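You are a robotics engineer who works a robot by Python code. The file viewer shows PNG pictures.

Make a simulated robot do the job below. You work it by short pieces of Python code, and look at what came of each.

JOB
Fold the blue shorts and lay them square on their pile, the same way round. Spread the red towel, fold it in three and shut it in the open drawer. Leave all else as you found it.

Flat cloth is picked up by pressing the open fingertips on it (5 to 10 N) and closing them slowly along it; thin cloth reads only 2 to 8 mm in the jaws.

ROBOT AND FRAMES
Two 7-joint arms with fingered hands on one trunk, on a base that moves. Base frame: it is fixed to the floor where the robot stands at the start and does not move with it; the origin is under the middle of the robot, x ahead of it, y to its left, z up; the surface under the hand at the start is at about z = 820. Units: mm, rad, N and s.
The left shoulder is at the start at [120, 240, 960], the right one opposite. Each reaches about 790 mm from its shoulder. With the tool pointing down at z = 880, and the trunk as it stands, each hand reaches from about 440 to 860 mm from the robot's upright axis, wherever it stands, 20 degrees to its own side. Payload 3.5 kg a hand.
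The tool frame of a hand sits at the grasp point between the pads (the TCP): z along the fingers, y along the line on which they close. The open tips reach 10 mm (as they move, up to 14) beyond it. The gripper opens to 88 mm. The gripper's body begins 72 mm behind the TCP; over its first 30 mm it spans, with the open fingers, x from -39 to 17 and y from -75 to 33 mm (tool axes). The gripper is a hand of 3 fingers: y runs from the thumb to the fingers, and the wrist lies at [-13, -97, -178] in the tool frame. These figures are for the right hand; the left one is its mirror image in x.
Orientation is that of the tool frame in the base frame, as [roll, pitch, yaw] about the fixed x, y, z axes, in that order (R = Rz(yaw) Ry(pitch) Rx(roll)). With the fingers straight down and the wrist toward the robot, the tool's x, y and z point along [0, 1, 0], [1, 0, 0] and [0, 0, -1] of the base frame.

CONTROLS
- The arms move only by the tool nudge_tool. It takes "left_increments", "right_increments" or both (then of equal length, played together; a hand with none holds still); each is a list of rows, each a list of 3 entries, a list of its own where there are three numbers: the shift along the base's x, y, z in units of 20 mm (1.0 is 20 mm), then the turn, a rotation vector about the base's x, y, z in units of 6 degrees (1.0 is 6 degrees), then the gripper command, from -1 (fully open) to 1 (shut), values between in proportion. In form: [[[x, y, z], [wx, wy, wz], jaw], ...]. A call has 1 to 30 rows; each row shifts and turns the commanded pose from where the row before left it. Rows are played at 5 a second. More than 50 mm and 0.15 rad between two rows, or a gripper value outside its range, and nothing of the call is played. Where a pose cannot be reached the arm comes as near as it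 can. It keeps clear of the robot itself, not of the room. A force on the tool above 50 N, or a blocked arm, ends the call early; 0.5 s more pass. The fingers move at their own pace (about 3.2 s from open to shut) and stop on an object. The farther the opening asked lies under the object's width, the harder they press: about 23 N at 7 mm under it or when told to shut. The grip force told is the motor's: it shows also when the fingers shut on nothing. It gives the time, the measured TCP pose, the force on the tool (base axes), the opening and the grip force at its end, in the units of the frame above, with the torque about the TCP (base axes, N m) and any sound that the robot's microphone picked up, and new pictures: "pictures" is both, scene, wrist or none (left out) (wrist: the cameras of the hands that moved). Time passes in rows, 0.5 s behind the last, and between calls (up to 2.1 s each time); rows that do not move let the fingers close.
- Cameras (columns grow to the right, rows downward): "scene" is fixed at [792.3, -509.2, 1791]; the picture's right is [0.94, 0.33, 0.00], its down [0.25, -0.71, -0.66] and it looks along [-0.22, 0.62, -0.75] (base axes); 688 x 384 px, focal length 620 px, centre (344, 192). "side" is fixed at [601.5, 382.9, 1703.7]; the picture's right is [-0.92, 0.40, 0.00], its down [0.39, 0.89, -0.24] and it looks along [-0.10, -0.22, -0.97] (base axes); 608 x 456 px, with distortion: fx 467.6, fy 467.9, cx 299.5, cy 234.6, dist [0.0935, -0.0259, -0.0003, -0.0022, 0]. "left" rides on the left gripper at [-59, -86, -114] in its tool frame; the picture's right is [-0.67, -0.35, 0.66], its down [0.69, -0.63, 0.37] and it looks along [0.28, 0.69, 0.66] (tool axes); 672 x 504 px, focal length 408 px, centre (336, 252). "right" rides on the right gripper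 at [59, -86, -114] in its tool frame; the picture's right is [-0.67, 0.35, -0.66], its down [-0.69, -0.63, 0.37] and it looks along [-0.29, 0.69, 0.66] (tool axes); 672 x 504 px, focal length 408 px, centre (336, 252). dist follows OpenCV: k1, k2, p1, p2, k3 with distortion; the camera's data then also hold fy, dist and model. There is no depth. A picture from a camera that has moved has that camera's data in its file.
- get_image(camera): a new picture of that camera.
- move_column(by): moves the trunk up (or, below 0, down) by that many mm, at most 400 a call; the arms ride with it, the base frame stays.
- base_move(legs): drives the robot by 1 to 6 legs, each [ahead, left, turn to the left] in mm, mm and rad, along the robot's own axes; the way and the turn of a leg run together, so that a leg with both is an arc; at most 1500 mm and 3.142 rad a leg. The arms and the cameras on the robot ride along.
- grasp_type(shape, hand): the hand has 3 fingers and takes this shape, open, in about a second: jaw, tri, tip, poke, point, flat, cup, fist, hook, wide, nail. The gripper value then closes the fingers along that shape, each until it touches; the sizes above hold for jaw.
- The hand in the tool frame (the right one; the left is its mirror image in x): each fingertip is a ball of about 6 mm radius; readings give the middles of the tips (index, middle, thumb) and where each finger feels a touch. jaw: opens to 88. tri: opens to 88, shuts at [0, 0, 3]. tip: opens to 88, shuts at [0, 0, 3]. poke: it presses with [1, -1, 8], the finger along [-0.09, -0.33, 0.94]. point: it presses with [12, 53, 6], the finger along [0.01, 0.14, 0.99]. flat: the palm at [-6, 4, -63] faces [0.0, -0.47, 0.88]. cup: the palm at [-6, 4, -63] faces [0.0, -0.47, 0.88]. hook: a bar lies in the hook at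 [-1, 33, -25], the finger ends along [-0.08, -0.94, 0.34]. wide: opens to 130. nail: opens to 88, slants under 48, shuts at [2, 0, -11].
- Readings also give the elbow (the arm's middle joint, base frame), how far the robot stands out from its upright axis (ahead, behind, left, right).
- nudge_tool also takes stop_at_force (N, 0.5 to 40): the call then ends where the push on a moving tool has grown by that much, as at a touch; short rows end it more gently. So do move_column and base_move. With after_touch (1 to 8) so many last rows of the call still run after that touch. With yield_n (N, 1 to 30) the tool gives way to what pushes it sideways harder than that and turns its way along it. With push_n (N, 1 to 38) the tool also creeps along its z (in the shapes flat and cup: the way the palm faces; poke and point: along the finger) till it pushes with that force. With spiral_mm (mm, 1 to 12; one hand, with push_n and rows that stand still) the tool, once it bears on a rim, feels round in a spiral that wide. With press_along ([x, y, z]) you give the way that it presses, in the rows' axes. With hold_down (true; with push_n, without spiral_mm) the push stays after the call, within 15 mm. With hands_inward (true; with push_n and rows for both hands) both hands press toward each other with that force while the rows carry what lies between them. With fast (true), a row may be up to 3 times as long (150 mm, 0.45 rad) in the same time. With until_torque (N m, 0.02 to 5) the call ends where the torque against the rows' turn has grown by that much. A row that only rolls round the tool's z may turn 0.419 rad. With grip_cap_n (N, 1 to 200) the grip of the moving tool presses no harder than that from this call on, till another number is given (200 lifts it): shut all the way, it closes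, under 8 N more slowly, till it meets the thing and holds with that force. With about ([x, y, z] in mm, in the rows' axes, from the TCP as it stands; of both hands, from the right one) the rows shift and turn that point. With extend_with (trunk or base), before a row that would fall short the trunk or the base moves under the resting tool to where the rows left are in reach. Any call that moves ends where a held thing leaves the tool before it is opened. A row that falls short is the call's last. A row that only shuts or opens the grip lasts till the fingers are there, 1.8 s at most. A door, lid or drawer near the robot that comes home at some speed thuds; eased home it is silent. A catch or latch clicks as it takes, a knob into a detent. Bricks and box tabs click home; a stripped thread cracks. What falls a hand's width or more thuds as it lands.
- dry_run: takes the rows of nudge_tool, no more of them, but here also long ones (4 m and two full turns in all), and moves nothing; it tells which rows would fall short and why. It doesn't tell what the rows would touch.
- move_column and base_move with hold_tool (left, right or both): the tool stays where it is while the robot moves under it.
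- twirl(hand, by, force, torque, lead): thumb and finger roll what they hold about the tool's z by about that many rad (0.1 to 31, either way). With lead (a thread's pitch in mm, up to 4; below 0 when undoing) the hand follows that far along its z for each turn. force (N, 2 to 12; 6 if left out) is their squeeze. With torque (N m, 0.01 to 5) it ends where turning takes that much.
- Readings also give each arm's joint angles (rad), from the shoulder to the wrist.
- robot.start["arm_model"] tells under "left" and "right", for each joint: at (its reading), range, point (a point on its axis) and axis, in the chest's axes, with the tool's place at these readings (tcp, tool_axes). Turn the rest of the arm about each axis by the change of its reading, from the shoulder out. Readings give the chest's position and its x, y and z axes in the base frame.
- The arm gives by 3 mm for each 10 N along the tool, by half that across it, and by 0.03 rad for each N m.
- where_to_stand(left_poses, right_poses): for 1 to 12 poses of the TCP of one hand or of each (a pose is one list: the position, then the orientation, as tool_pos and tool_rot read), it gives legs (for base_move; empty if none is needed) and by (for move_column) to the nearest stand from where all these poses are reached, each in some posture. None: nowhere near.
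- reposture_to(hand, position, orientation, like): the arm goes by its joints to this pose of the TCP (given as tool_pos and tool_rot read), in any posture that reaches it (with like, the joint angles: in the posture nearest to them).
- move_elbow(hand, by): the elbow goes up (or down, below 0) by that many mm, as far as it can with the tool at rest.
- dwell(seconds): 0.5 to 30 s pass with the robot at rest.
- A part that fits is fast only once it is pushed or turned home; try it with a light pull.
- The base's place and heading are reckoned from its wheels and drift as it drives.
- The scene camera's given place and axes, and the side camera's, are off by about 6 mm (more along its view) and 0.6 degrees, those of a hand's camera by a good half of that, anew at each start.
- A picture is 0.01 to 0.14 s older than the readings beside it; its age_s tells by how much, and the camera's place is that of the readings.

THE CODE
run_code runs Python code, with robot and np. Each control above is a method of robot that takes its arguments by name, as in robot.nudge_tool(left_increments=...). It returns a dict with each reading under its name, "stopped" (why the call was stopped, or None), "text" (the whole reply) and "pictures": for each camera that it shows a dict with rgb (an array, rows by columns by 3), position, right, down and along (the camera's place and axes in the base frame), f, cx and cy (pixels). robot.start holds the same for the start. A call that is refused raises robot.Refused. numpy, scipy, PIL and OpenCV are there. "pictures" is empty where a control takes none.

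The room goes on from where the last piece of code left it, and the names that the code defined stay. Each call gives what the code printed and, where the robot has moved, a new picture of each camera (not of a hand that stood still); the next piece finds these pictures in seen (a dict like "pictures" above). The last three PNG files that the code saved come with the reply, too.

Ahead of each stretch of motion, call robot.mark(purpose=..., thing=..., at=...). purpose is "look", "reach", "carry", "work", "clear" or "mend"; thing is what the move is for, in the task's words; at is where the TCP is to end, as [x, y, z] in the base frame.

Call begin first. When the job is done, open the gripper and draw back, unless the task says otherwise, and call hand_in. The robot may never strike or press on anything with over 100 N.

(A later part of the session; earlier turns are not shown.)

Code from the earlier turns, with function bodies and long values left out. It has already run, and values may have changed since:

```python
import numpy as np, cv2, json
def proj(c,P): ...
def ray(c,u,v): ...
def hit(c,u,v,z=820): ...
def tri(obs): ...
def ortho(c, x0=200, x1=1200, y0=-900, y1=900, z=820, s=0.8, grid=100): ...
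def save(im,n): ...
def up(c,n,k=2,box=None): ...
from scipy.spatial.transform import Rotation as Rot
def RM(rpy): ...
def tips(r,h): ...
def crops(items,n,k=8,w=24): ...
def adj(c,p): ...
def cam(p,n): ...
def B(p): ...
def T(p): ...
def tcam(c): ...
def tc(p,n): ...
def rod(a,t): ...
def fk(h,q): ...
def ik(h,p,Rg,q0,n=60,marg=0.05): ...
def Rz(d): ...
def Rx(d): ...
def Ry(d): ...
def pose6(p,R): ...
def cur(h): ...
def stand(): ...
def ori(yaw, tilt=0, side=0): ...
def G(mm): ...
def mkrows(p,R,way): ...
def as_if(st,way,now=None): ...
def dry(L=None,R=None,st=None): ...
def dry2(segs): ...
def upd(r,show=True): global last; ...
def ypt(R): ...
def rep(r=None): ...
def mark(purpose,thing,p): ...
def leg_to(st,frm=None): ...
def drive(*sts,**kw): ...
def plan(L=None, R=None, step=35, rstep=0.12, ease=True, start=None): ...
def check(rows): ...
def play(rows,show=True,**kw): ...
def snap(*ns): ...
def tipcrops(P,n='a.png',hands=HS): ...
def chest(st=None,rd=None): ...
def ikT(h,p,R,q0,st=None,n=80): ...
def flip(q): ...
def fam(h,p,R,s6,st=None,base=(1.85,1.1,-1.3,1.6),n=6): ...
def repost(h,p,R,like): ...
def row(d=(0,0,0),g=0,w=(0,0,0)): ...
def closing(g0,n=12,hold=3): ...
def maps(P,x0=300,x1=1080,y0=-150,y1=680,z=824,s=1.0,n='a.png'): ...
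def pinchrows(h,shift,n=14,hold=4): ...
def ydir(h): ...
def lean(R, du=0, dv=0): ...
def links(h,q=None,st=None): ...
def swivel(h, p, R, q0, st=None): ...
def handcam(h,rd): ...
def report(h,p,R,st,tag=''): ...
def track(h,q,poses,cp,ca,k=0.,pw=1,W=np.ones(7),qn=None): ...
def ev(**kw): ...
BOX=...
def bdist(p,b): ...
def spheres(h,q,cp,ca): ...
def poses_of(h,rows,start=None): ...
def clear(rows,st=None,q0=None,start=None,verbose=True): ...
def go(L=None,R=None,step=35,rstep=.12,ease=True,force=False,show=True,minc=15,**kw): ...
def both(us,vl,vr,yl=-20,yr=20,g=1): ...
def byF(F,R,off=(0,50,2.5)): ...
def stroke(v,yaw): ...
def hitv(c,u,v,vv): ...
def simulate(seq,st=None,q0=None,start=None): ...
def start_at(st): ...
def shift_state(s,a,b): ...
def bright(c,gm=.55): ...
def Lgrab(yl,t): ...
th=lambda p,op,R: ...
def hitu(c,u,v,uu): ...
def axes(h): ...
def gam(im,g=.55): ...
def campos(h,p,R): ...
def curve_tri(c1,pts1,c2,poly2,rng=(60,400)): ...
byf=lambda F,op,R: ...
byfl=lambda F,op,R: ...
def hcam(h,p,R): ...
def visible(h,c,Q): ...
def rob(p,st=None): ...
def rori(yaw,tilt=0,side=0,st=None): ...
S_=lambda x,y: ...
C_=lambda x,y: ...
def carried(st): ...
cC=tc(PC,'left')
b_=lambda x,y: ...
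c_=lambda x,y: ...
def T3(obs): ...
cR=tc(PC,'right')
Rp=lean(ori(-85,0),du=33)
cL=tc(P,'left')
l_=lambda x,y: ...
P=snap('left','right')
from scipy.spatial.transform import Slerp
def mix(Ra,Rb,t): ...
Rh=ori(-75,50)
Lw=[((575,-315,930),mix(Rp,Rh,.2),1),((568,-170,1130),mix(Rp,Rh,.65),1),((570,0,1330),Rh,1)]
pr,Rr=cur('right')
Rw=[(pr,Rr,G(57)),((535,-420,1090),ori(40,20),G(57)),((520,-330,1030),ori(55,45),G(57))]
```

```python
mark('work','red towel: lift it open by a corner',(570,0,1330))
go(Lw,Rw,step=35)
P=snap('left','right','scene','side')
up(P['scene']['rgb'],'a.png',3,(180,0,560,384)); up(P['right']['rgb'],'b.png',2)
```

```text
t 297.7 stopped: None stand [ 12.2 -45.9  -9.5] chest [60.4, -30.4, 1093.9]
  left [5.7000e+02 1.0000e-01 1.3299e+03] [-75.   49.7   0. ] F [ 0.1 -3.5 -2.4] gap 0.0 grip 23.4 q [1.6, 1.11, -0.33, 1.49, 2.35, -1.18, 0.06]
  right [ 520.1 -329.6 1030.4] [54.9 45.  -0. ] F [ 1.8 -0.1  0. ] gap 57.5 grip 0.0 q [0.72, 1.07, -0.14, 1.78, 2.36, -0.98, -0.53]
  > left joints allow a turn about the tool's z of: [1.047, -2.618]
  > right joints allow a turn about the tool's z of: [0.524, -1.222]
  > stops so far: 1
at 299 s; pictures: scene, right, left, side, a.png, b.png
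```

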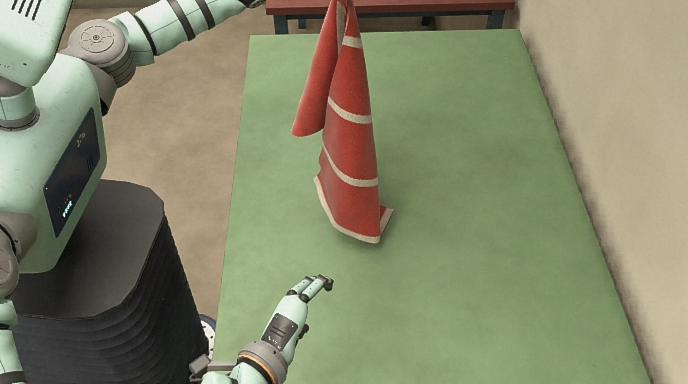

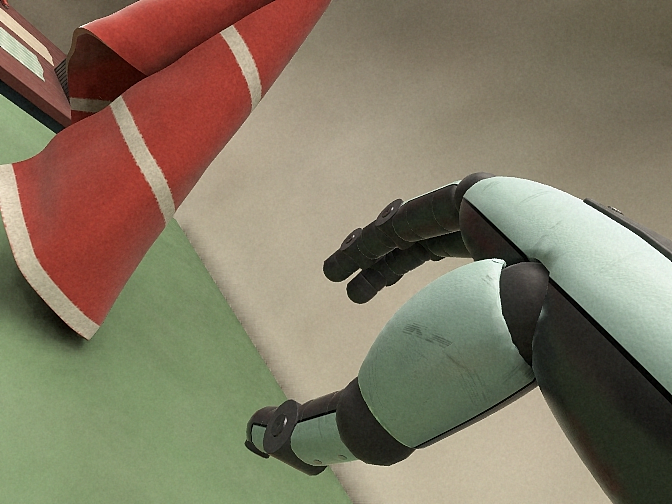

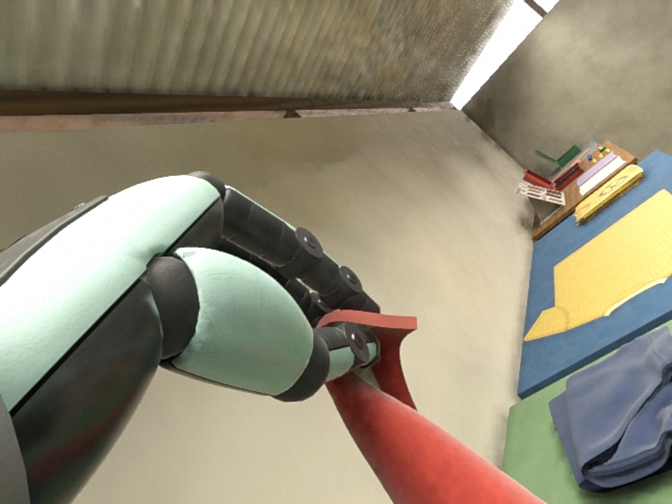

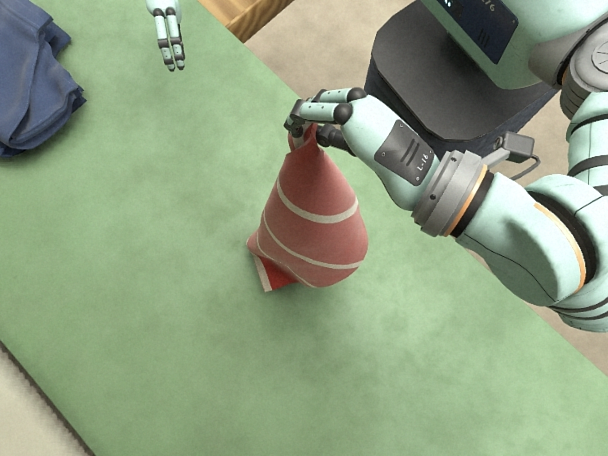

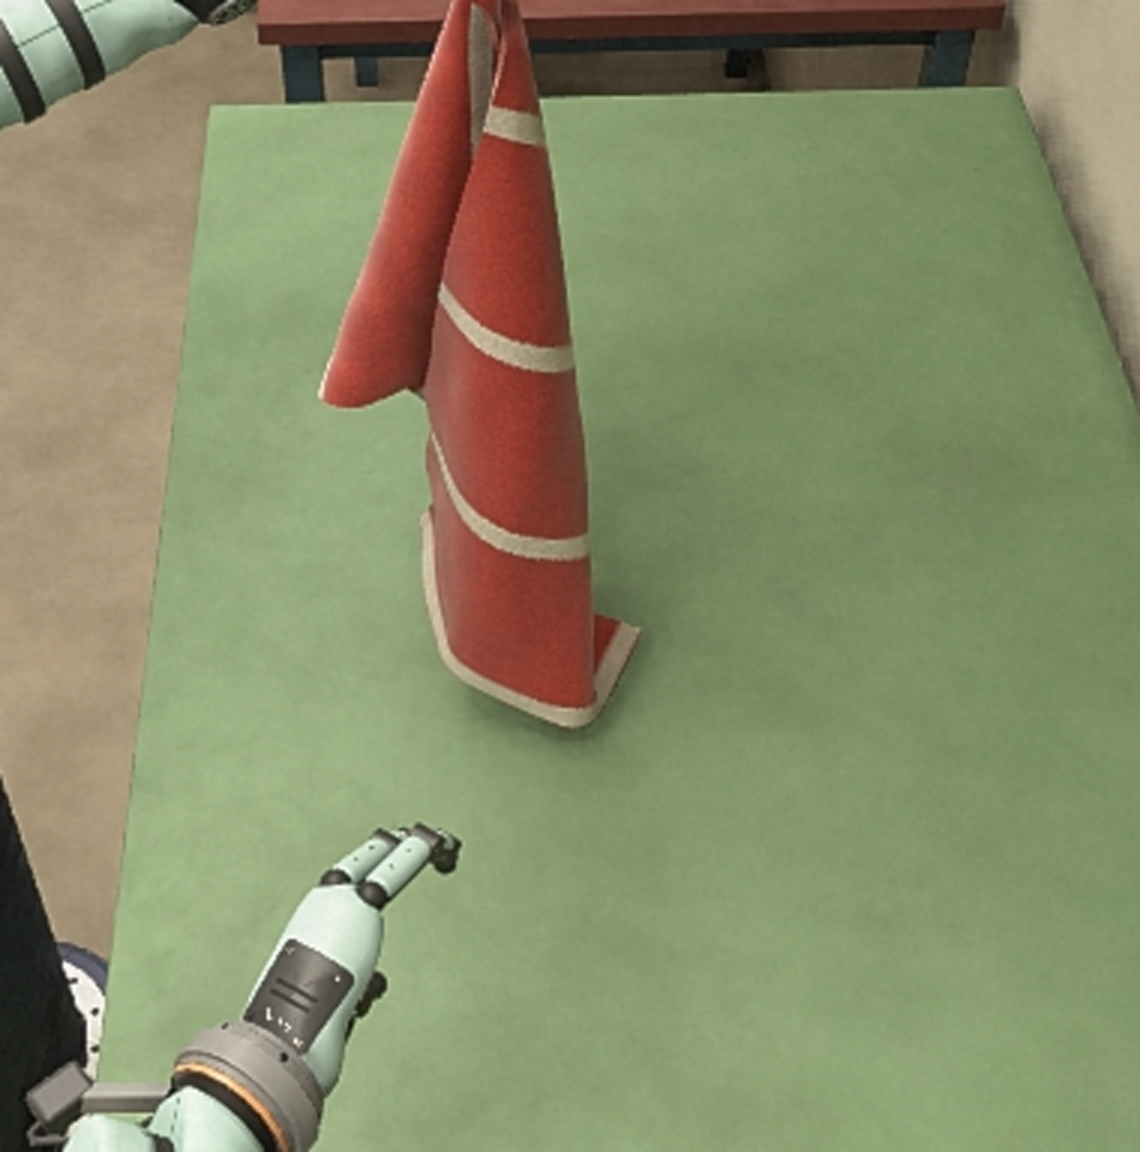

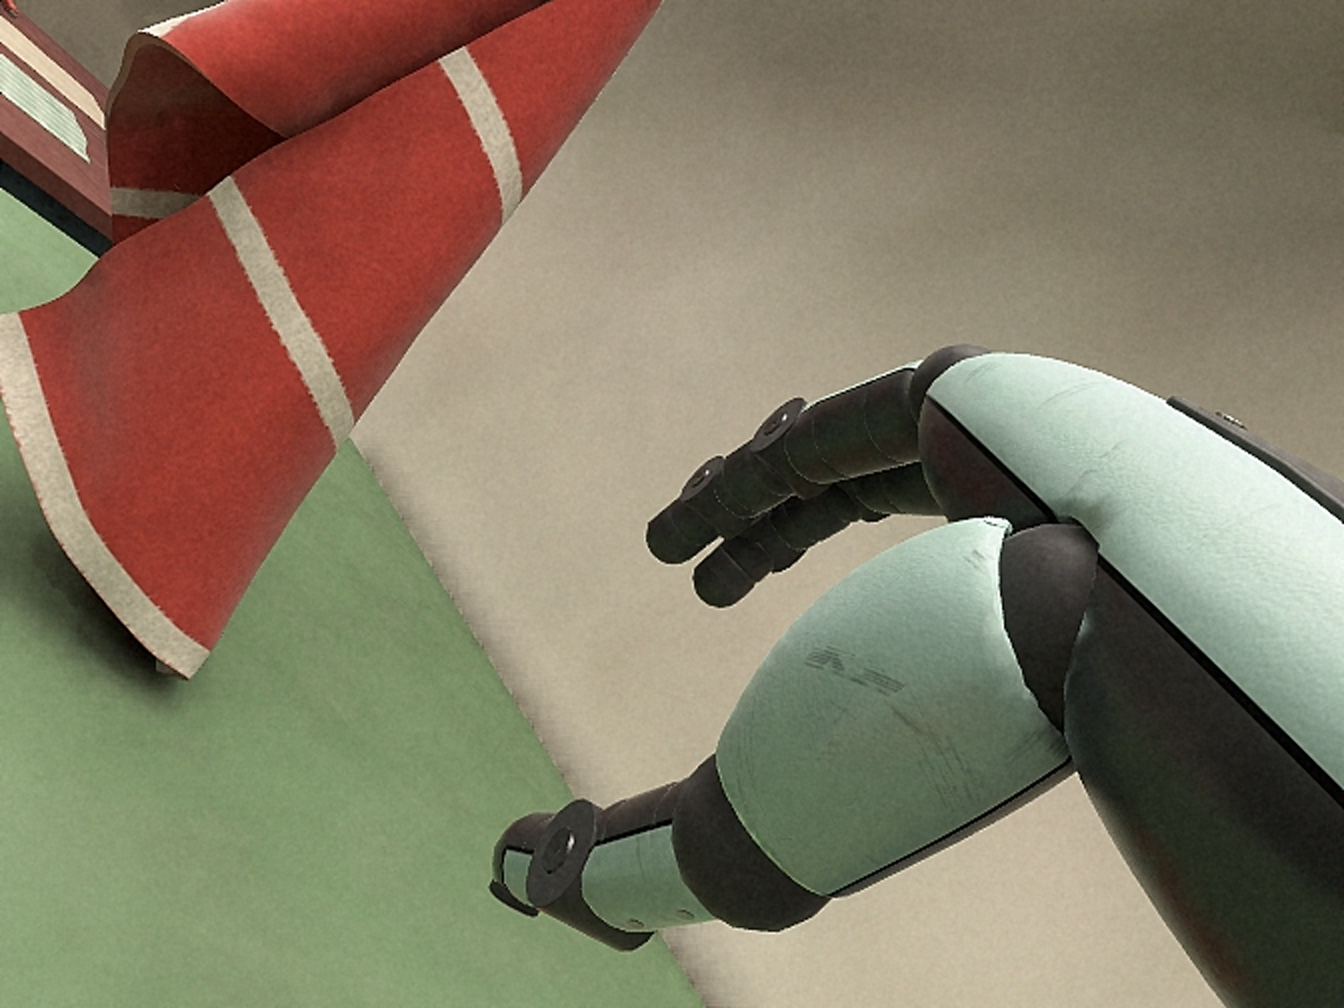

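```python
cS=tc(P,'scene');cD=tc(P,'side');cR=tc(P,'right')
s_=lambda x,y:(180+x/3-.33,y/3-.33)
up(P['side']['rgb'],'c.png',6,(225,90,395,310))
up(gam(P['scene']['rgb'],.7),'a.png',7,(280,0,410,150))
up(gam(P['right']['rgb'],.6),'b.png',4,(0,0,340,200))
print('S2 at edge',T3([(cS,*s_(440,295)),(cR,450/2,55/2)]))
print('S3 at edge',T3([(cS,*s_(432,445)),(cR,220/2,185/2)]))
print('S1 tip',T3([(cS,*s_(322,395)),(cR,140/2,32/2)]))
print('C',hit(cS,*s_(640,630),824).round(),hit(cD,266,291,824).round(), T3([(cS,*s_(640,630)),(cD,266,291)]))
print('bottom bend',T3([(cS,*s_(578,727)),(cR,188/2,678/2)]),T3([(cS,*s_(578,727)),(cD,247,245)]))
print('rim',curve_tri(cR,np.array([(140,32),(170,45),(200,70),(240,105),(283,135)])/2,cS,[s_(*p) for p in ((320,395),(335,406),(360,405),(385,397),(408,390),(425,400))],rng=(300,600)))
```

```text
S2 at edge (array([5.500e+02, 1.000e+00, 1.134e+03]), array([2.2, 2.2]))
S3 at edge (array([ 535.,   15., 1013.]), array([5.6, 5.6]))
S1 tip (array([ 475.,   29., 1038.]), array([1.4, 1.4]))
C [673.  20. 824.] [670.  19. 824.] (array([671.,  19., 825.]), array([1.7, 1.7]))
bottom bend (array([630., -81., 842.]), array([8.7, 8.7])) (array([631., -68., 835.]), array([5., 5.]))
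rim [(array([ 474.,   29., 1039.]), np.float64(0.9)), (array([ 481.,   18., 1044.]), np.float64(0.1)), (array([ 493.,   12., 1045.]), np.float64(0.1)), (array([ 513.,   17., 1047.]), np.float64(0.1)), (array([ 532.,   14., 1051.]), np.float64(0.1))]
at 299 s; pictures: c.png, a.png, b.png
```

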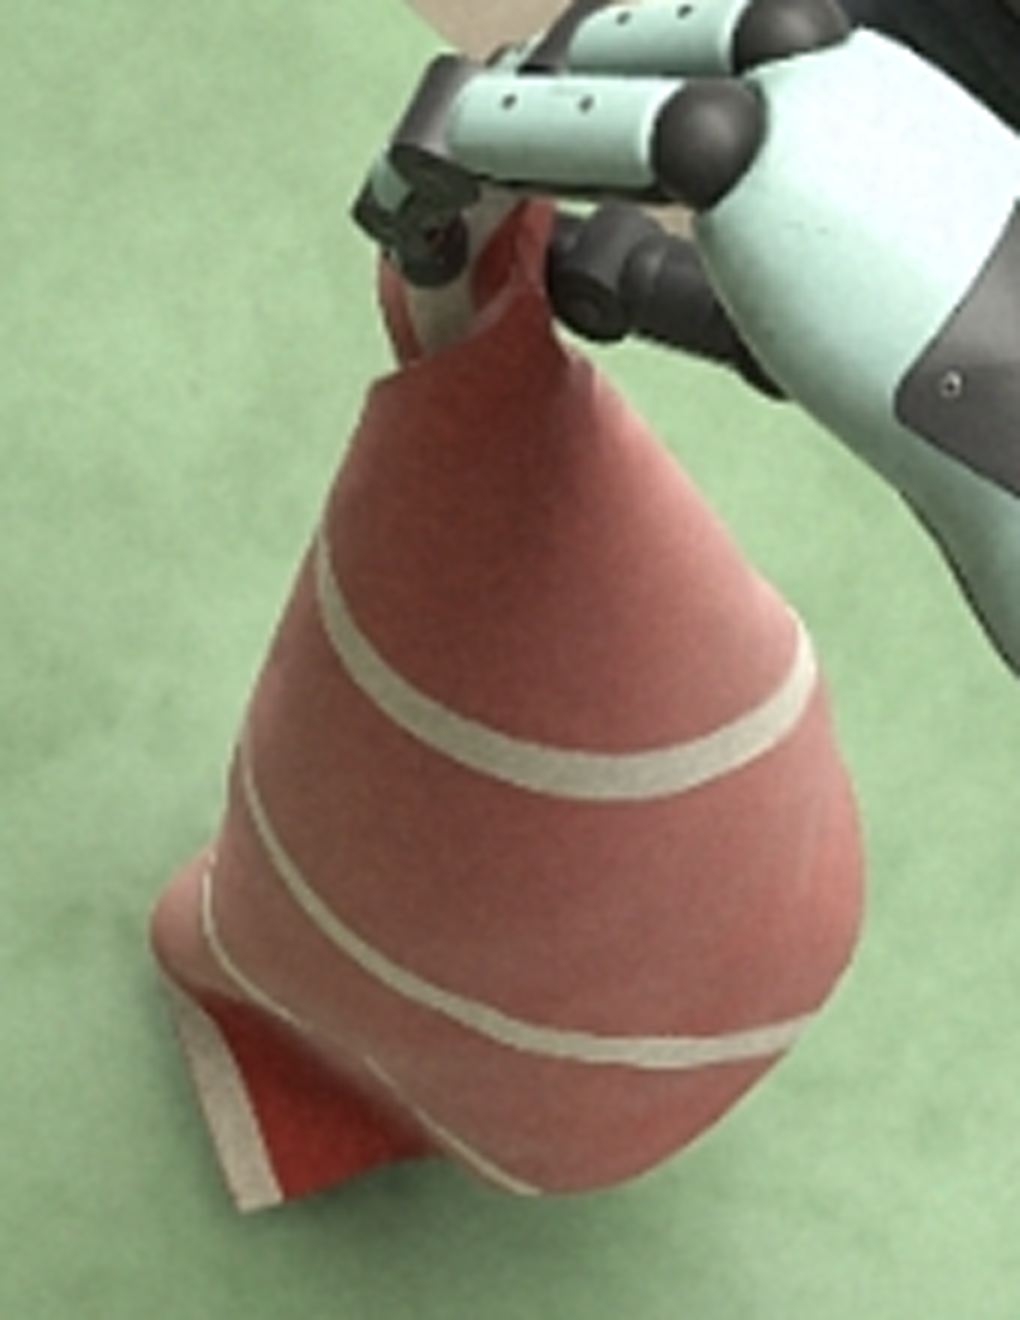

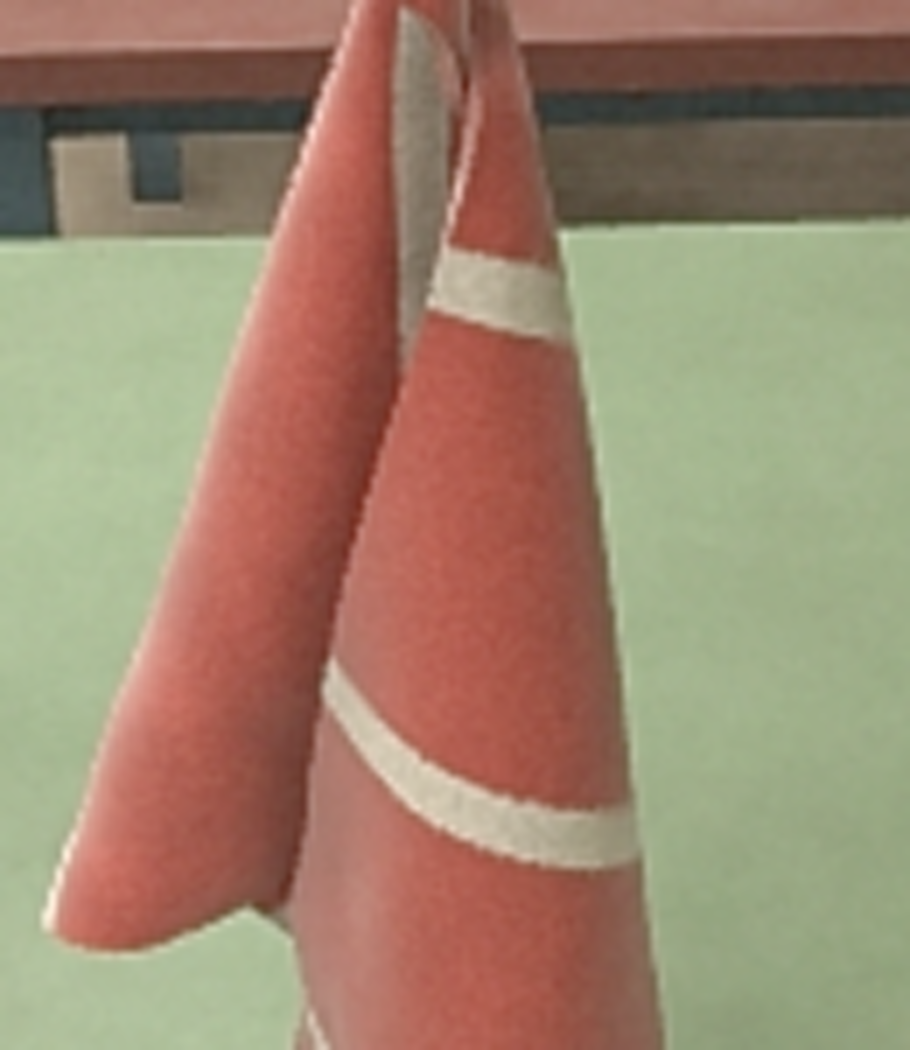

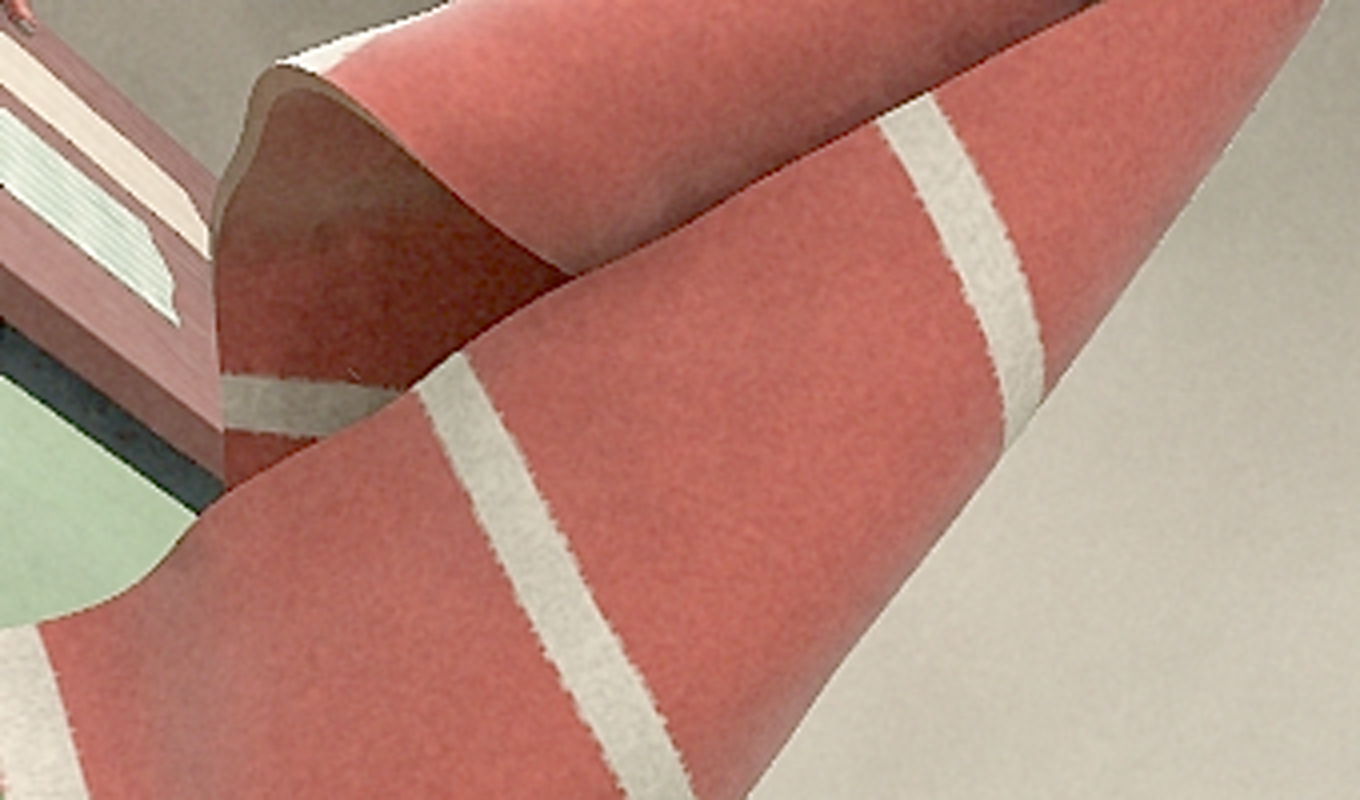

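```python
for yw,tl in ((-75,50),(-65,40),(-80,35)):
    Lw=[((520,35,1255),mix(Rh,ori(yw,tl),.5),1),((450,60,1165),ori(yw,tl),1)]
    simulate([(str((yw,tl)),Lw,None)]); print(check(plan(Lw,None)))
```

```text
(-75, 50)
  clr left (150, 'elbow', 'table', 8) elbow end [ 281.  434. 1022.] q [0.58, 1.27, 0.29, 2.22, 2.34, -0.89, -0.04] margin 0.29 err 0
(True, 'every row is in reach')
(-65, 40)
  clr left (230, 'elbow', 'table', 8) elbow end [ 257.  453. 1098.] q [0.57, 1.54, 0.29, 2.28, 2.19, -0.81, 0.24] margin 0.23 err 0
(True, 'every row is in reach')
(-80, 35)
  clr left (204, 'elbow', 'table', 8) elbow end [ 302.  430. 1082.] q [0.85, 1.41, 0.08, 2.09, 2.54, -1.15, 0.01] margin 0.32 err 0
(True, 'every row is in reach')
at 302 s; pictures: scene, side
```

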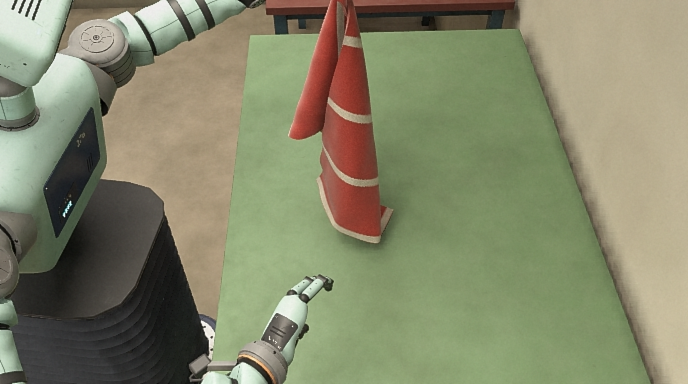

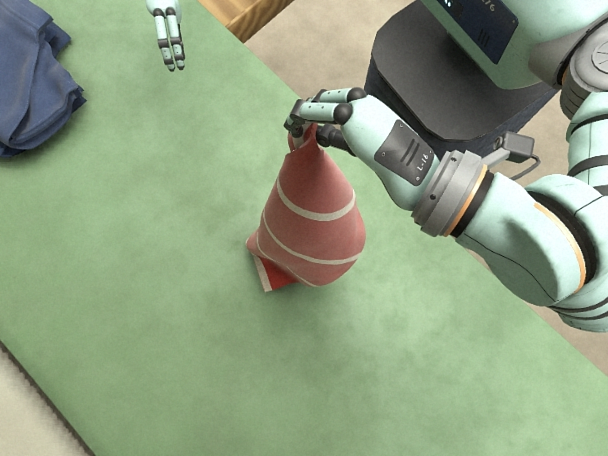

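```python
P=snap('scene','side','left','right')
print(stand(), cur('left'), cur('right'))
```

```text
[ 12.17859967 -45.93736725  -9.5043652 ] (array([5.69998523e+02, 1.18940644e-01, 1.32990000e+03]), array([[ 9.66102078e-01,  1.66943190e-01,  1.96918118e-01],
       [ 2.58160365e-01, -6.24744093e-01, -7.36917936e-01],
       [ 2.77555756e-17,  7.62774403e-01, -6.46664681e-01]])) (array([ 520.09775948, -329.61439681, 1030.4       ]), array([[-0.81765229,  0.40701094,  0.40716929],
       [ 0.57571237,  0.57805502,  0.57827992],
       [ 0.        ,  0.70724429, -0.70696924]]))
at 303 s; pictures: none, as the robot has not moved
```

```python
up(P['scene'],'a.png',2); up(P['side'],'b.png',2); up(P['right'],'c.png',1.5)
print(BOX)
```

```text
{'table': ([340, -912, 700], [1065, 632, 820]), 'bench': ([380, 700, 700], [1070, 1500, 852]), 'box': ([760, 810, 850], [1050, 1200, 1000]), 'wall': ([1068, -3000, 0], [1300, 3000, 2500]), 'drawer': ([40, -855, 705], [340, -448, 796]), 'pile': ([585, -850, 820], [885, -490, 890]), 'blue': ([330, -2000, 700], [1065, -940, 845])}
at 303 s; pictures: a.png, b.png, c.png
```

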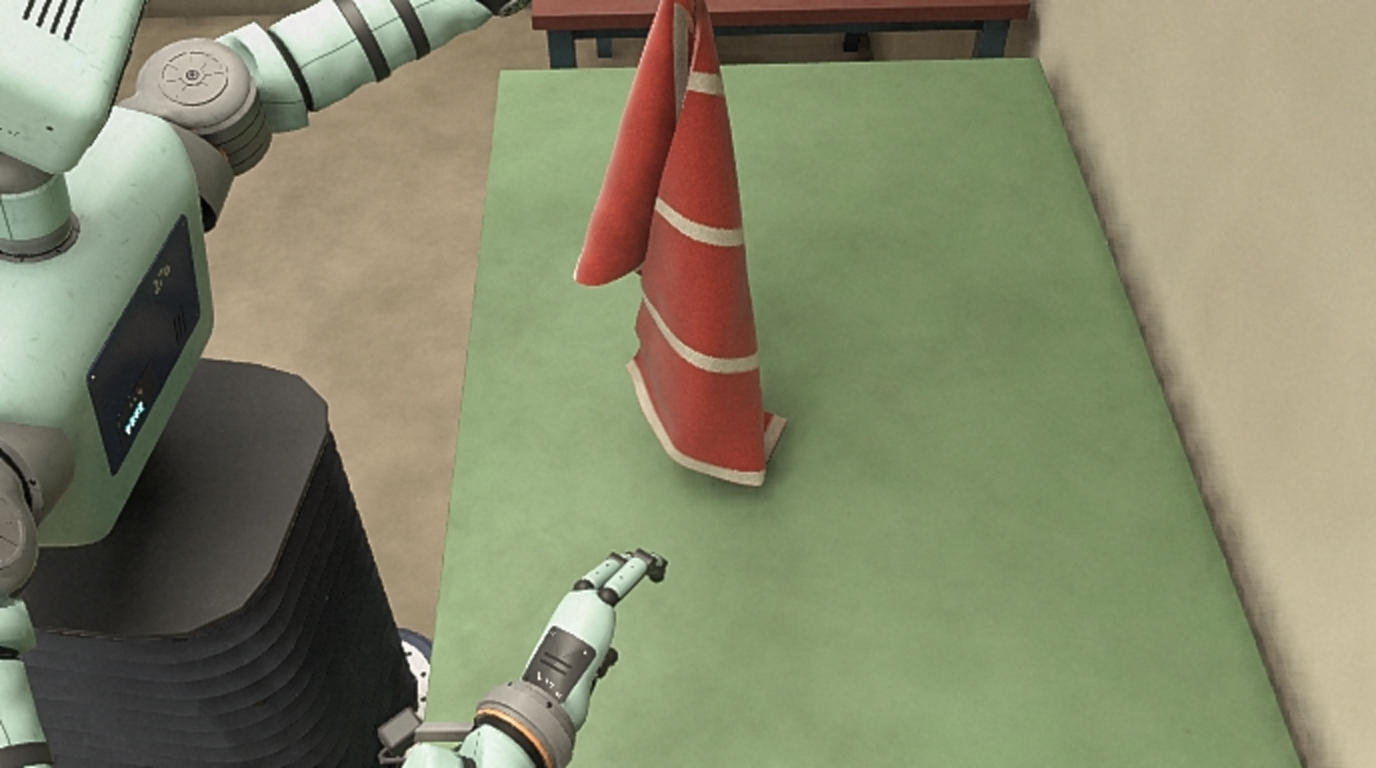

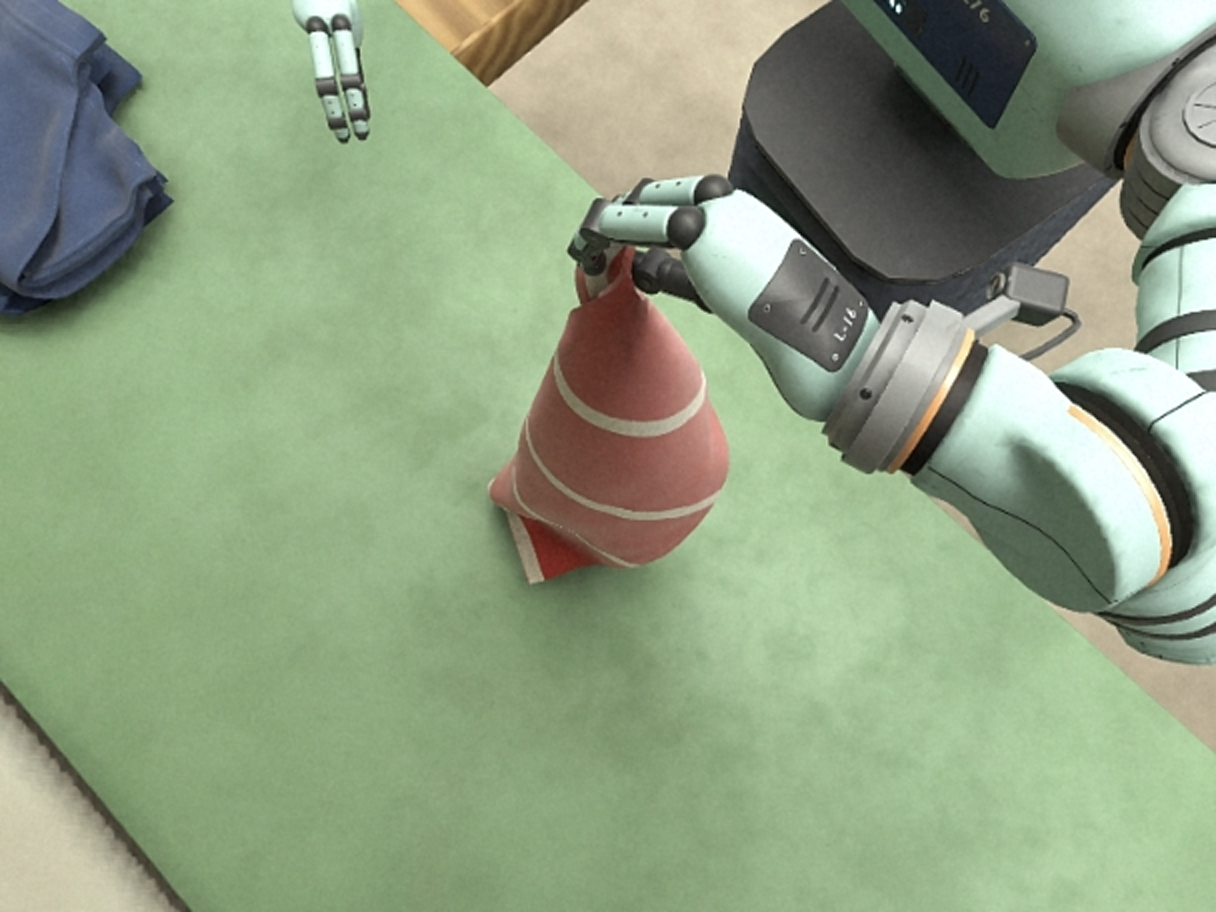

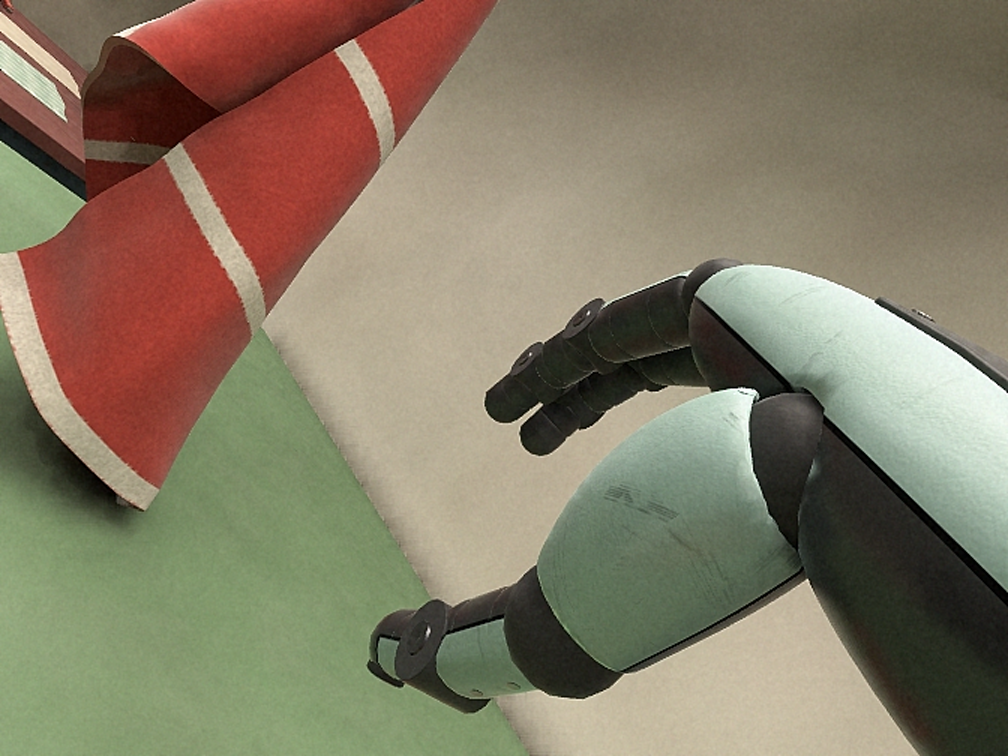

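```python
Rh=cur('left')[1]
mark('work','red towel',(450,60,1165))
r=go(L=[((520,35,1255),mix(Rh,ori(-80,35),.5),1),((450,60,1165),ori(-80,35),1)],step=25)
P=snap('scene','side','left','right')
up(P['scene'],'a.png',2); up(P['side'],'b.png',2); up(P['right'],'c.png',1.5)
```

```text
t 305.7 stopped: None stand [ 12.2 -45.9  -9.5] chest [59.6, -30.5, 1095.1]
  left [ 449.5   59.5 1165. ] [-80.   35.4   0.4] F [ 0.4 -2.2 -3.7] gap 0.0 grip 23.0 q [0.83, 1.43, 0.08, 2.11, 2.54, -1.12, -0.01]
  right [ 520.1 -329.5 1030.3] [54.9 45.  -0. ] F [1.4 0.4 0.5] gap 57.5 grip 0.0 q [0.72, 1.06, -0.14, 1.78, 2.36, -0.98, -0.53]
  > left joints allow a turn about the tool's z of: [0.698, -2.618]
  > stops so far: 1
at 307 s; pictures: scene, left, side, a.png, b.png, c.png
```

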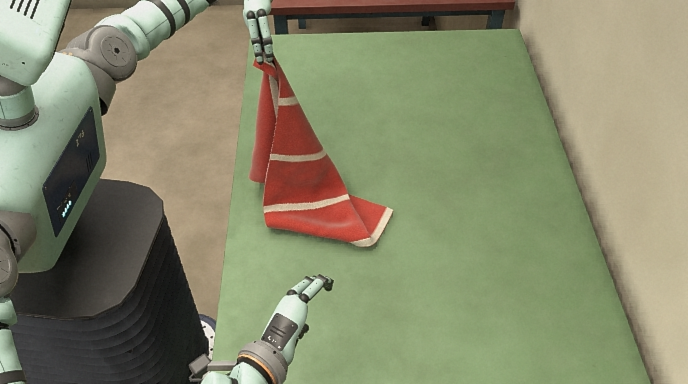

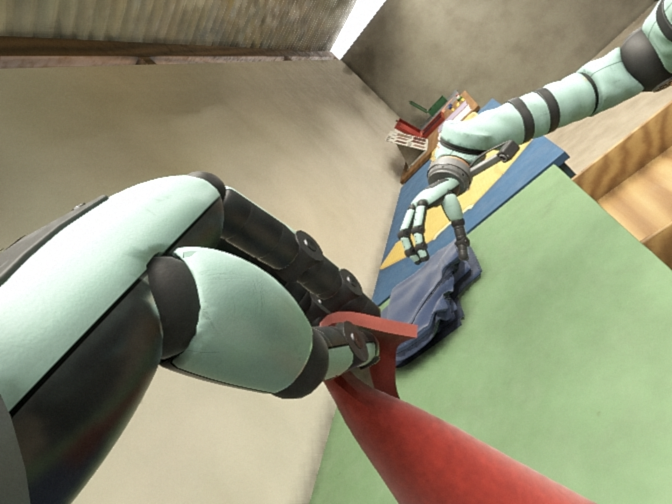

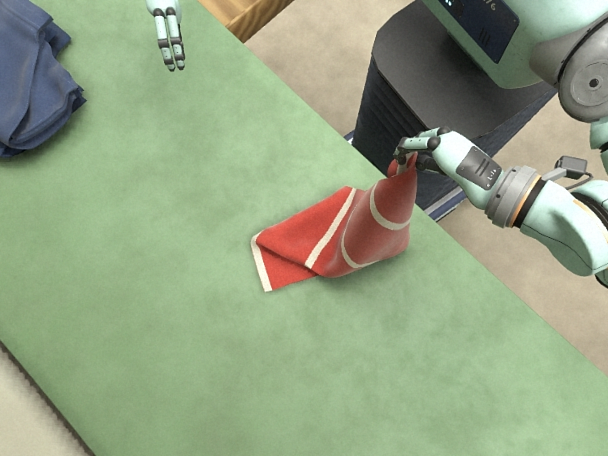

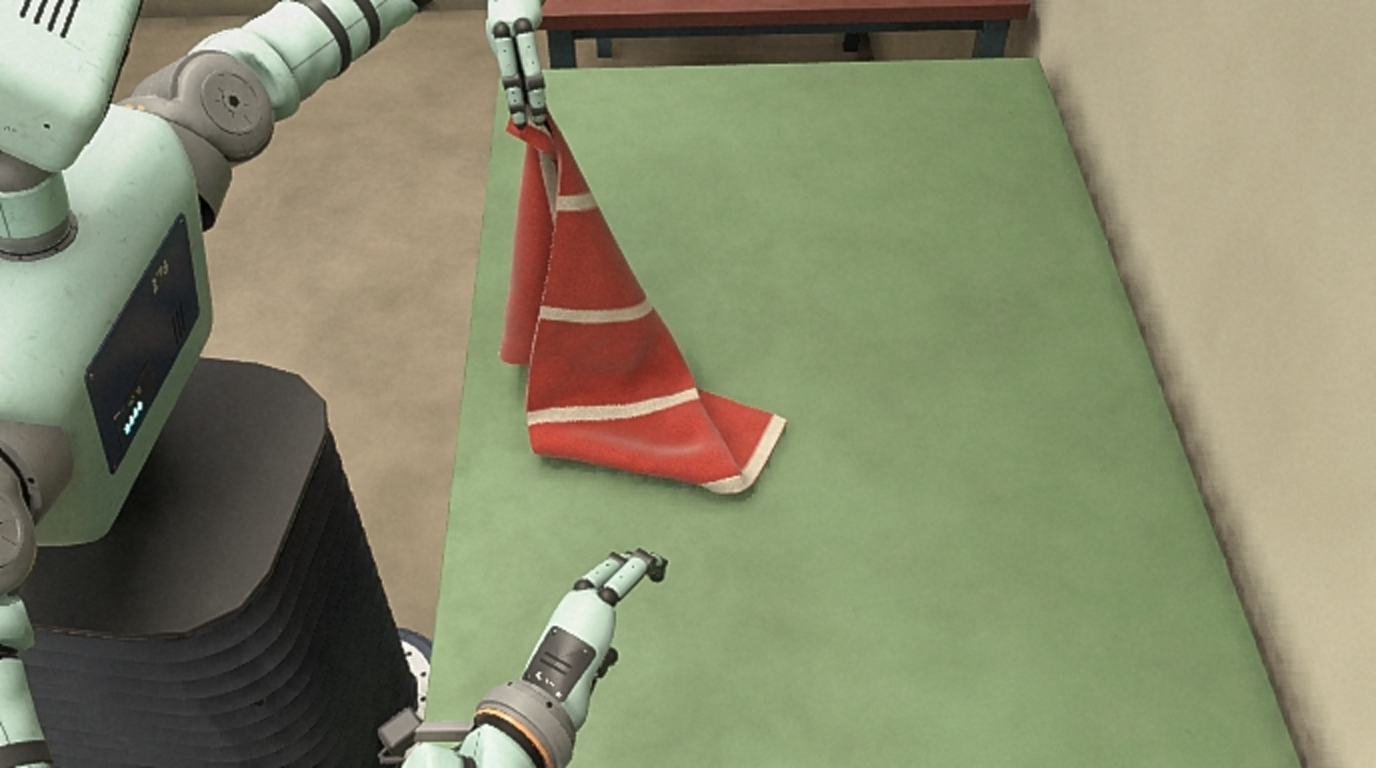

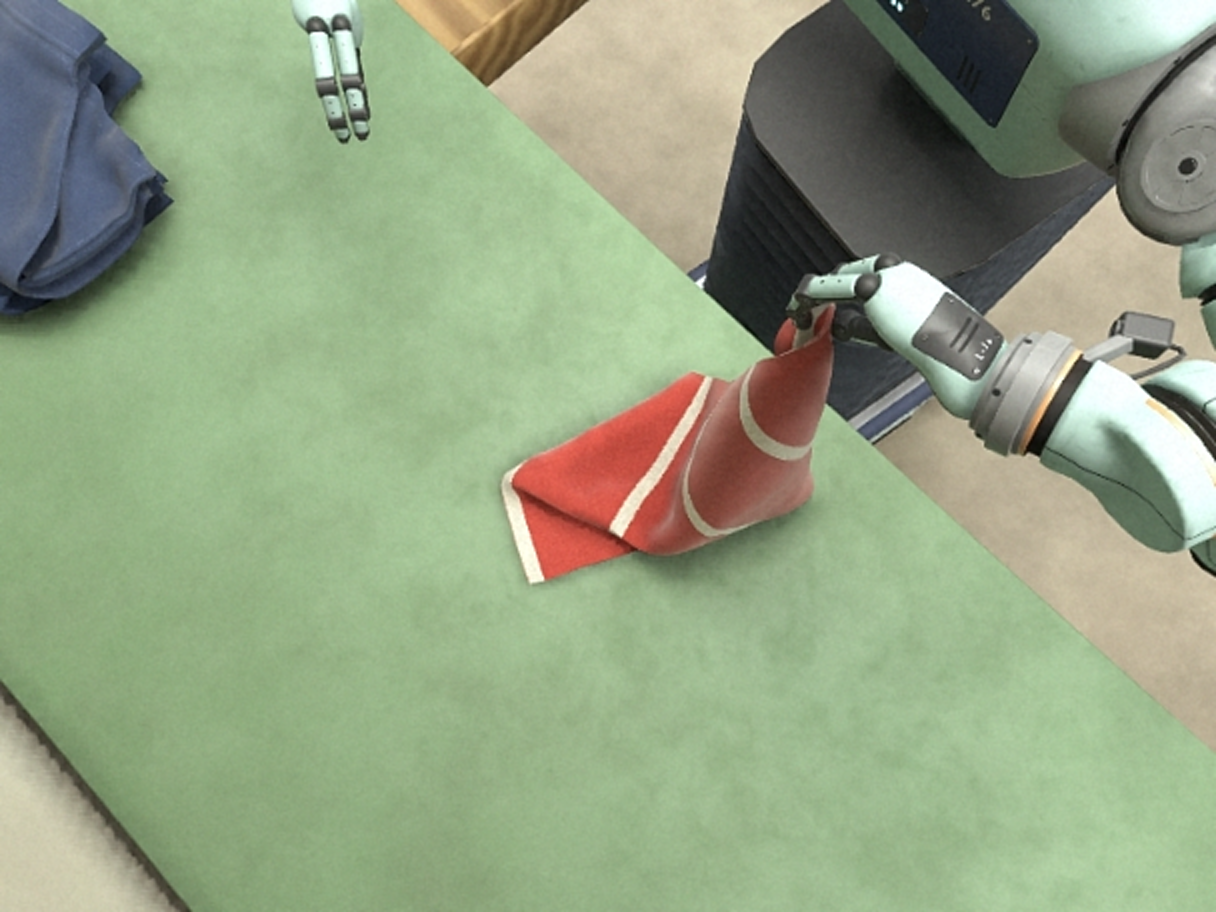

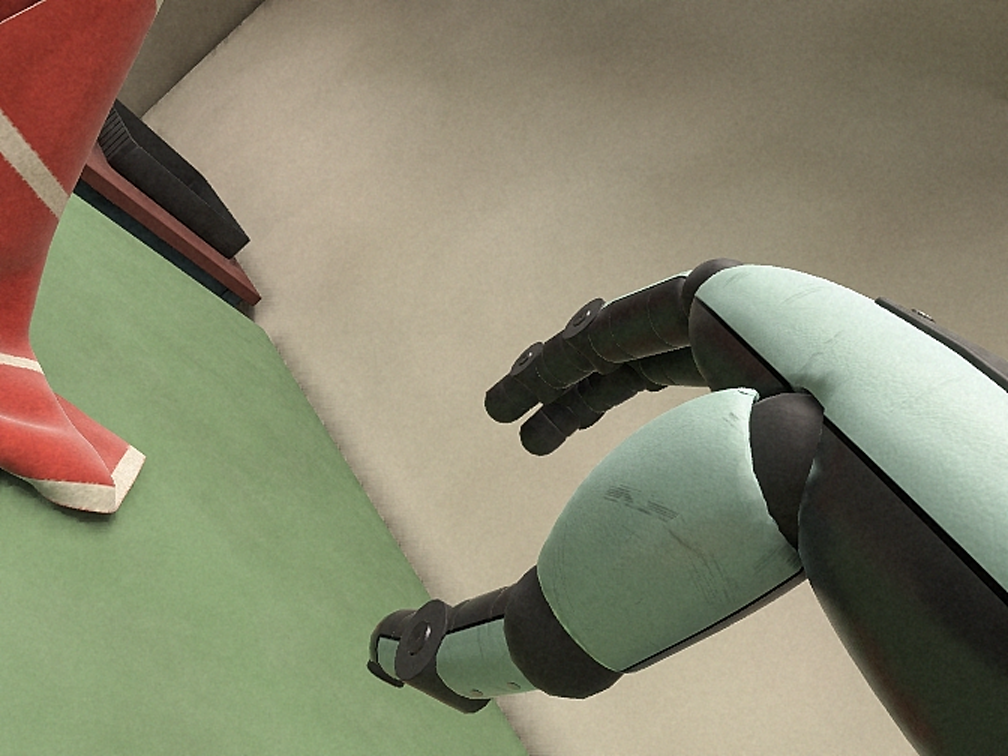

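```python
PD=P
up(P['scene'],'a.png',5,(220,30,420,270)); up(P['side'],'b.png',5,(230,110,450,310)); up(gam(P['left']['rgb'],.7),'c.png',2)
S=tc(P,'scene'); D_=tc(P,'side')
for n,(a,b) in dict(C=((392,209),(267,291)),fold=((372,246),(252,241)),s4edge=((264,209),(355,189)),bend=((268,226),(348,186)),s4far=((348,197),(309,266))).items():
    print(n,T3([(S,*a),(D_,*b)]))
print(hit(S,251,180,880),hit(S,251,180,860),hit(S,251,180,900))
```

```text
C (array([670.,  20., 826.]), array([1.4, 1.4]))
fold (array([624., -70., 826.]), array([1.2, 1.2]))
s4edge (array([419.,   1., 860.]), array([0.8, 0.8]))
bend (array([420., -18., 833.]), array([5.6, 5.6]))
s4far (array([582.,  43., 840.]), array([1.4, 1.4]))
[392.72545856  60.06079092 880.        ] [389.1484595   78.23920583 860.        ] [396.30245763  41.88237601 900.        ]
at 307 s; pictures: a.png, b.png, c.png
```

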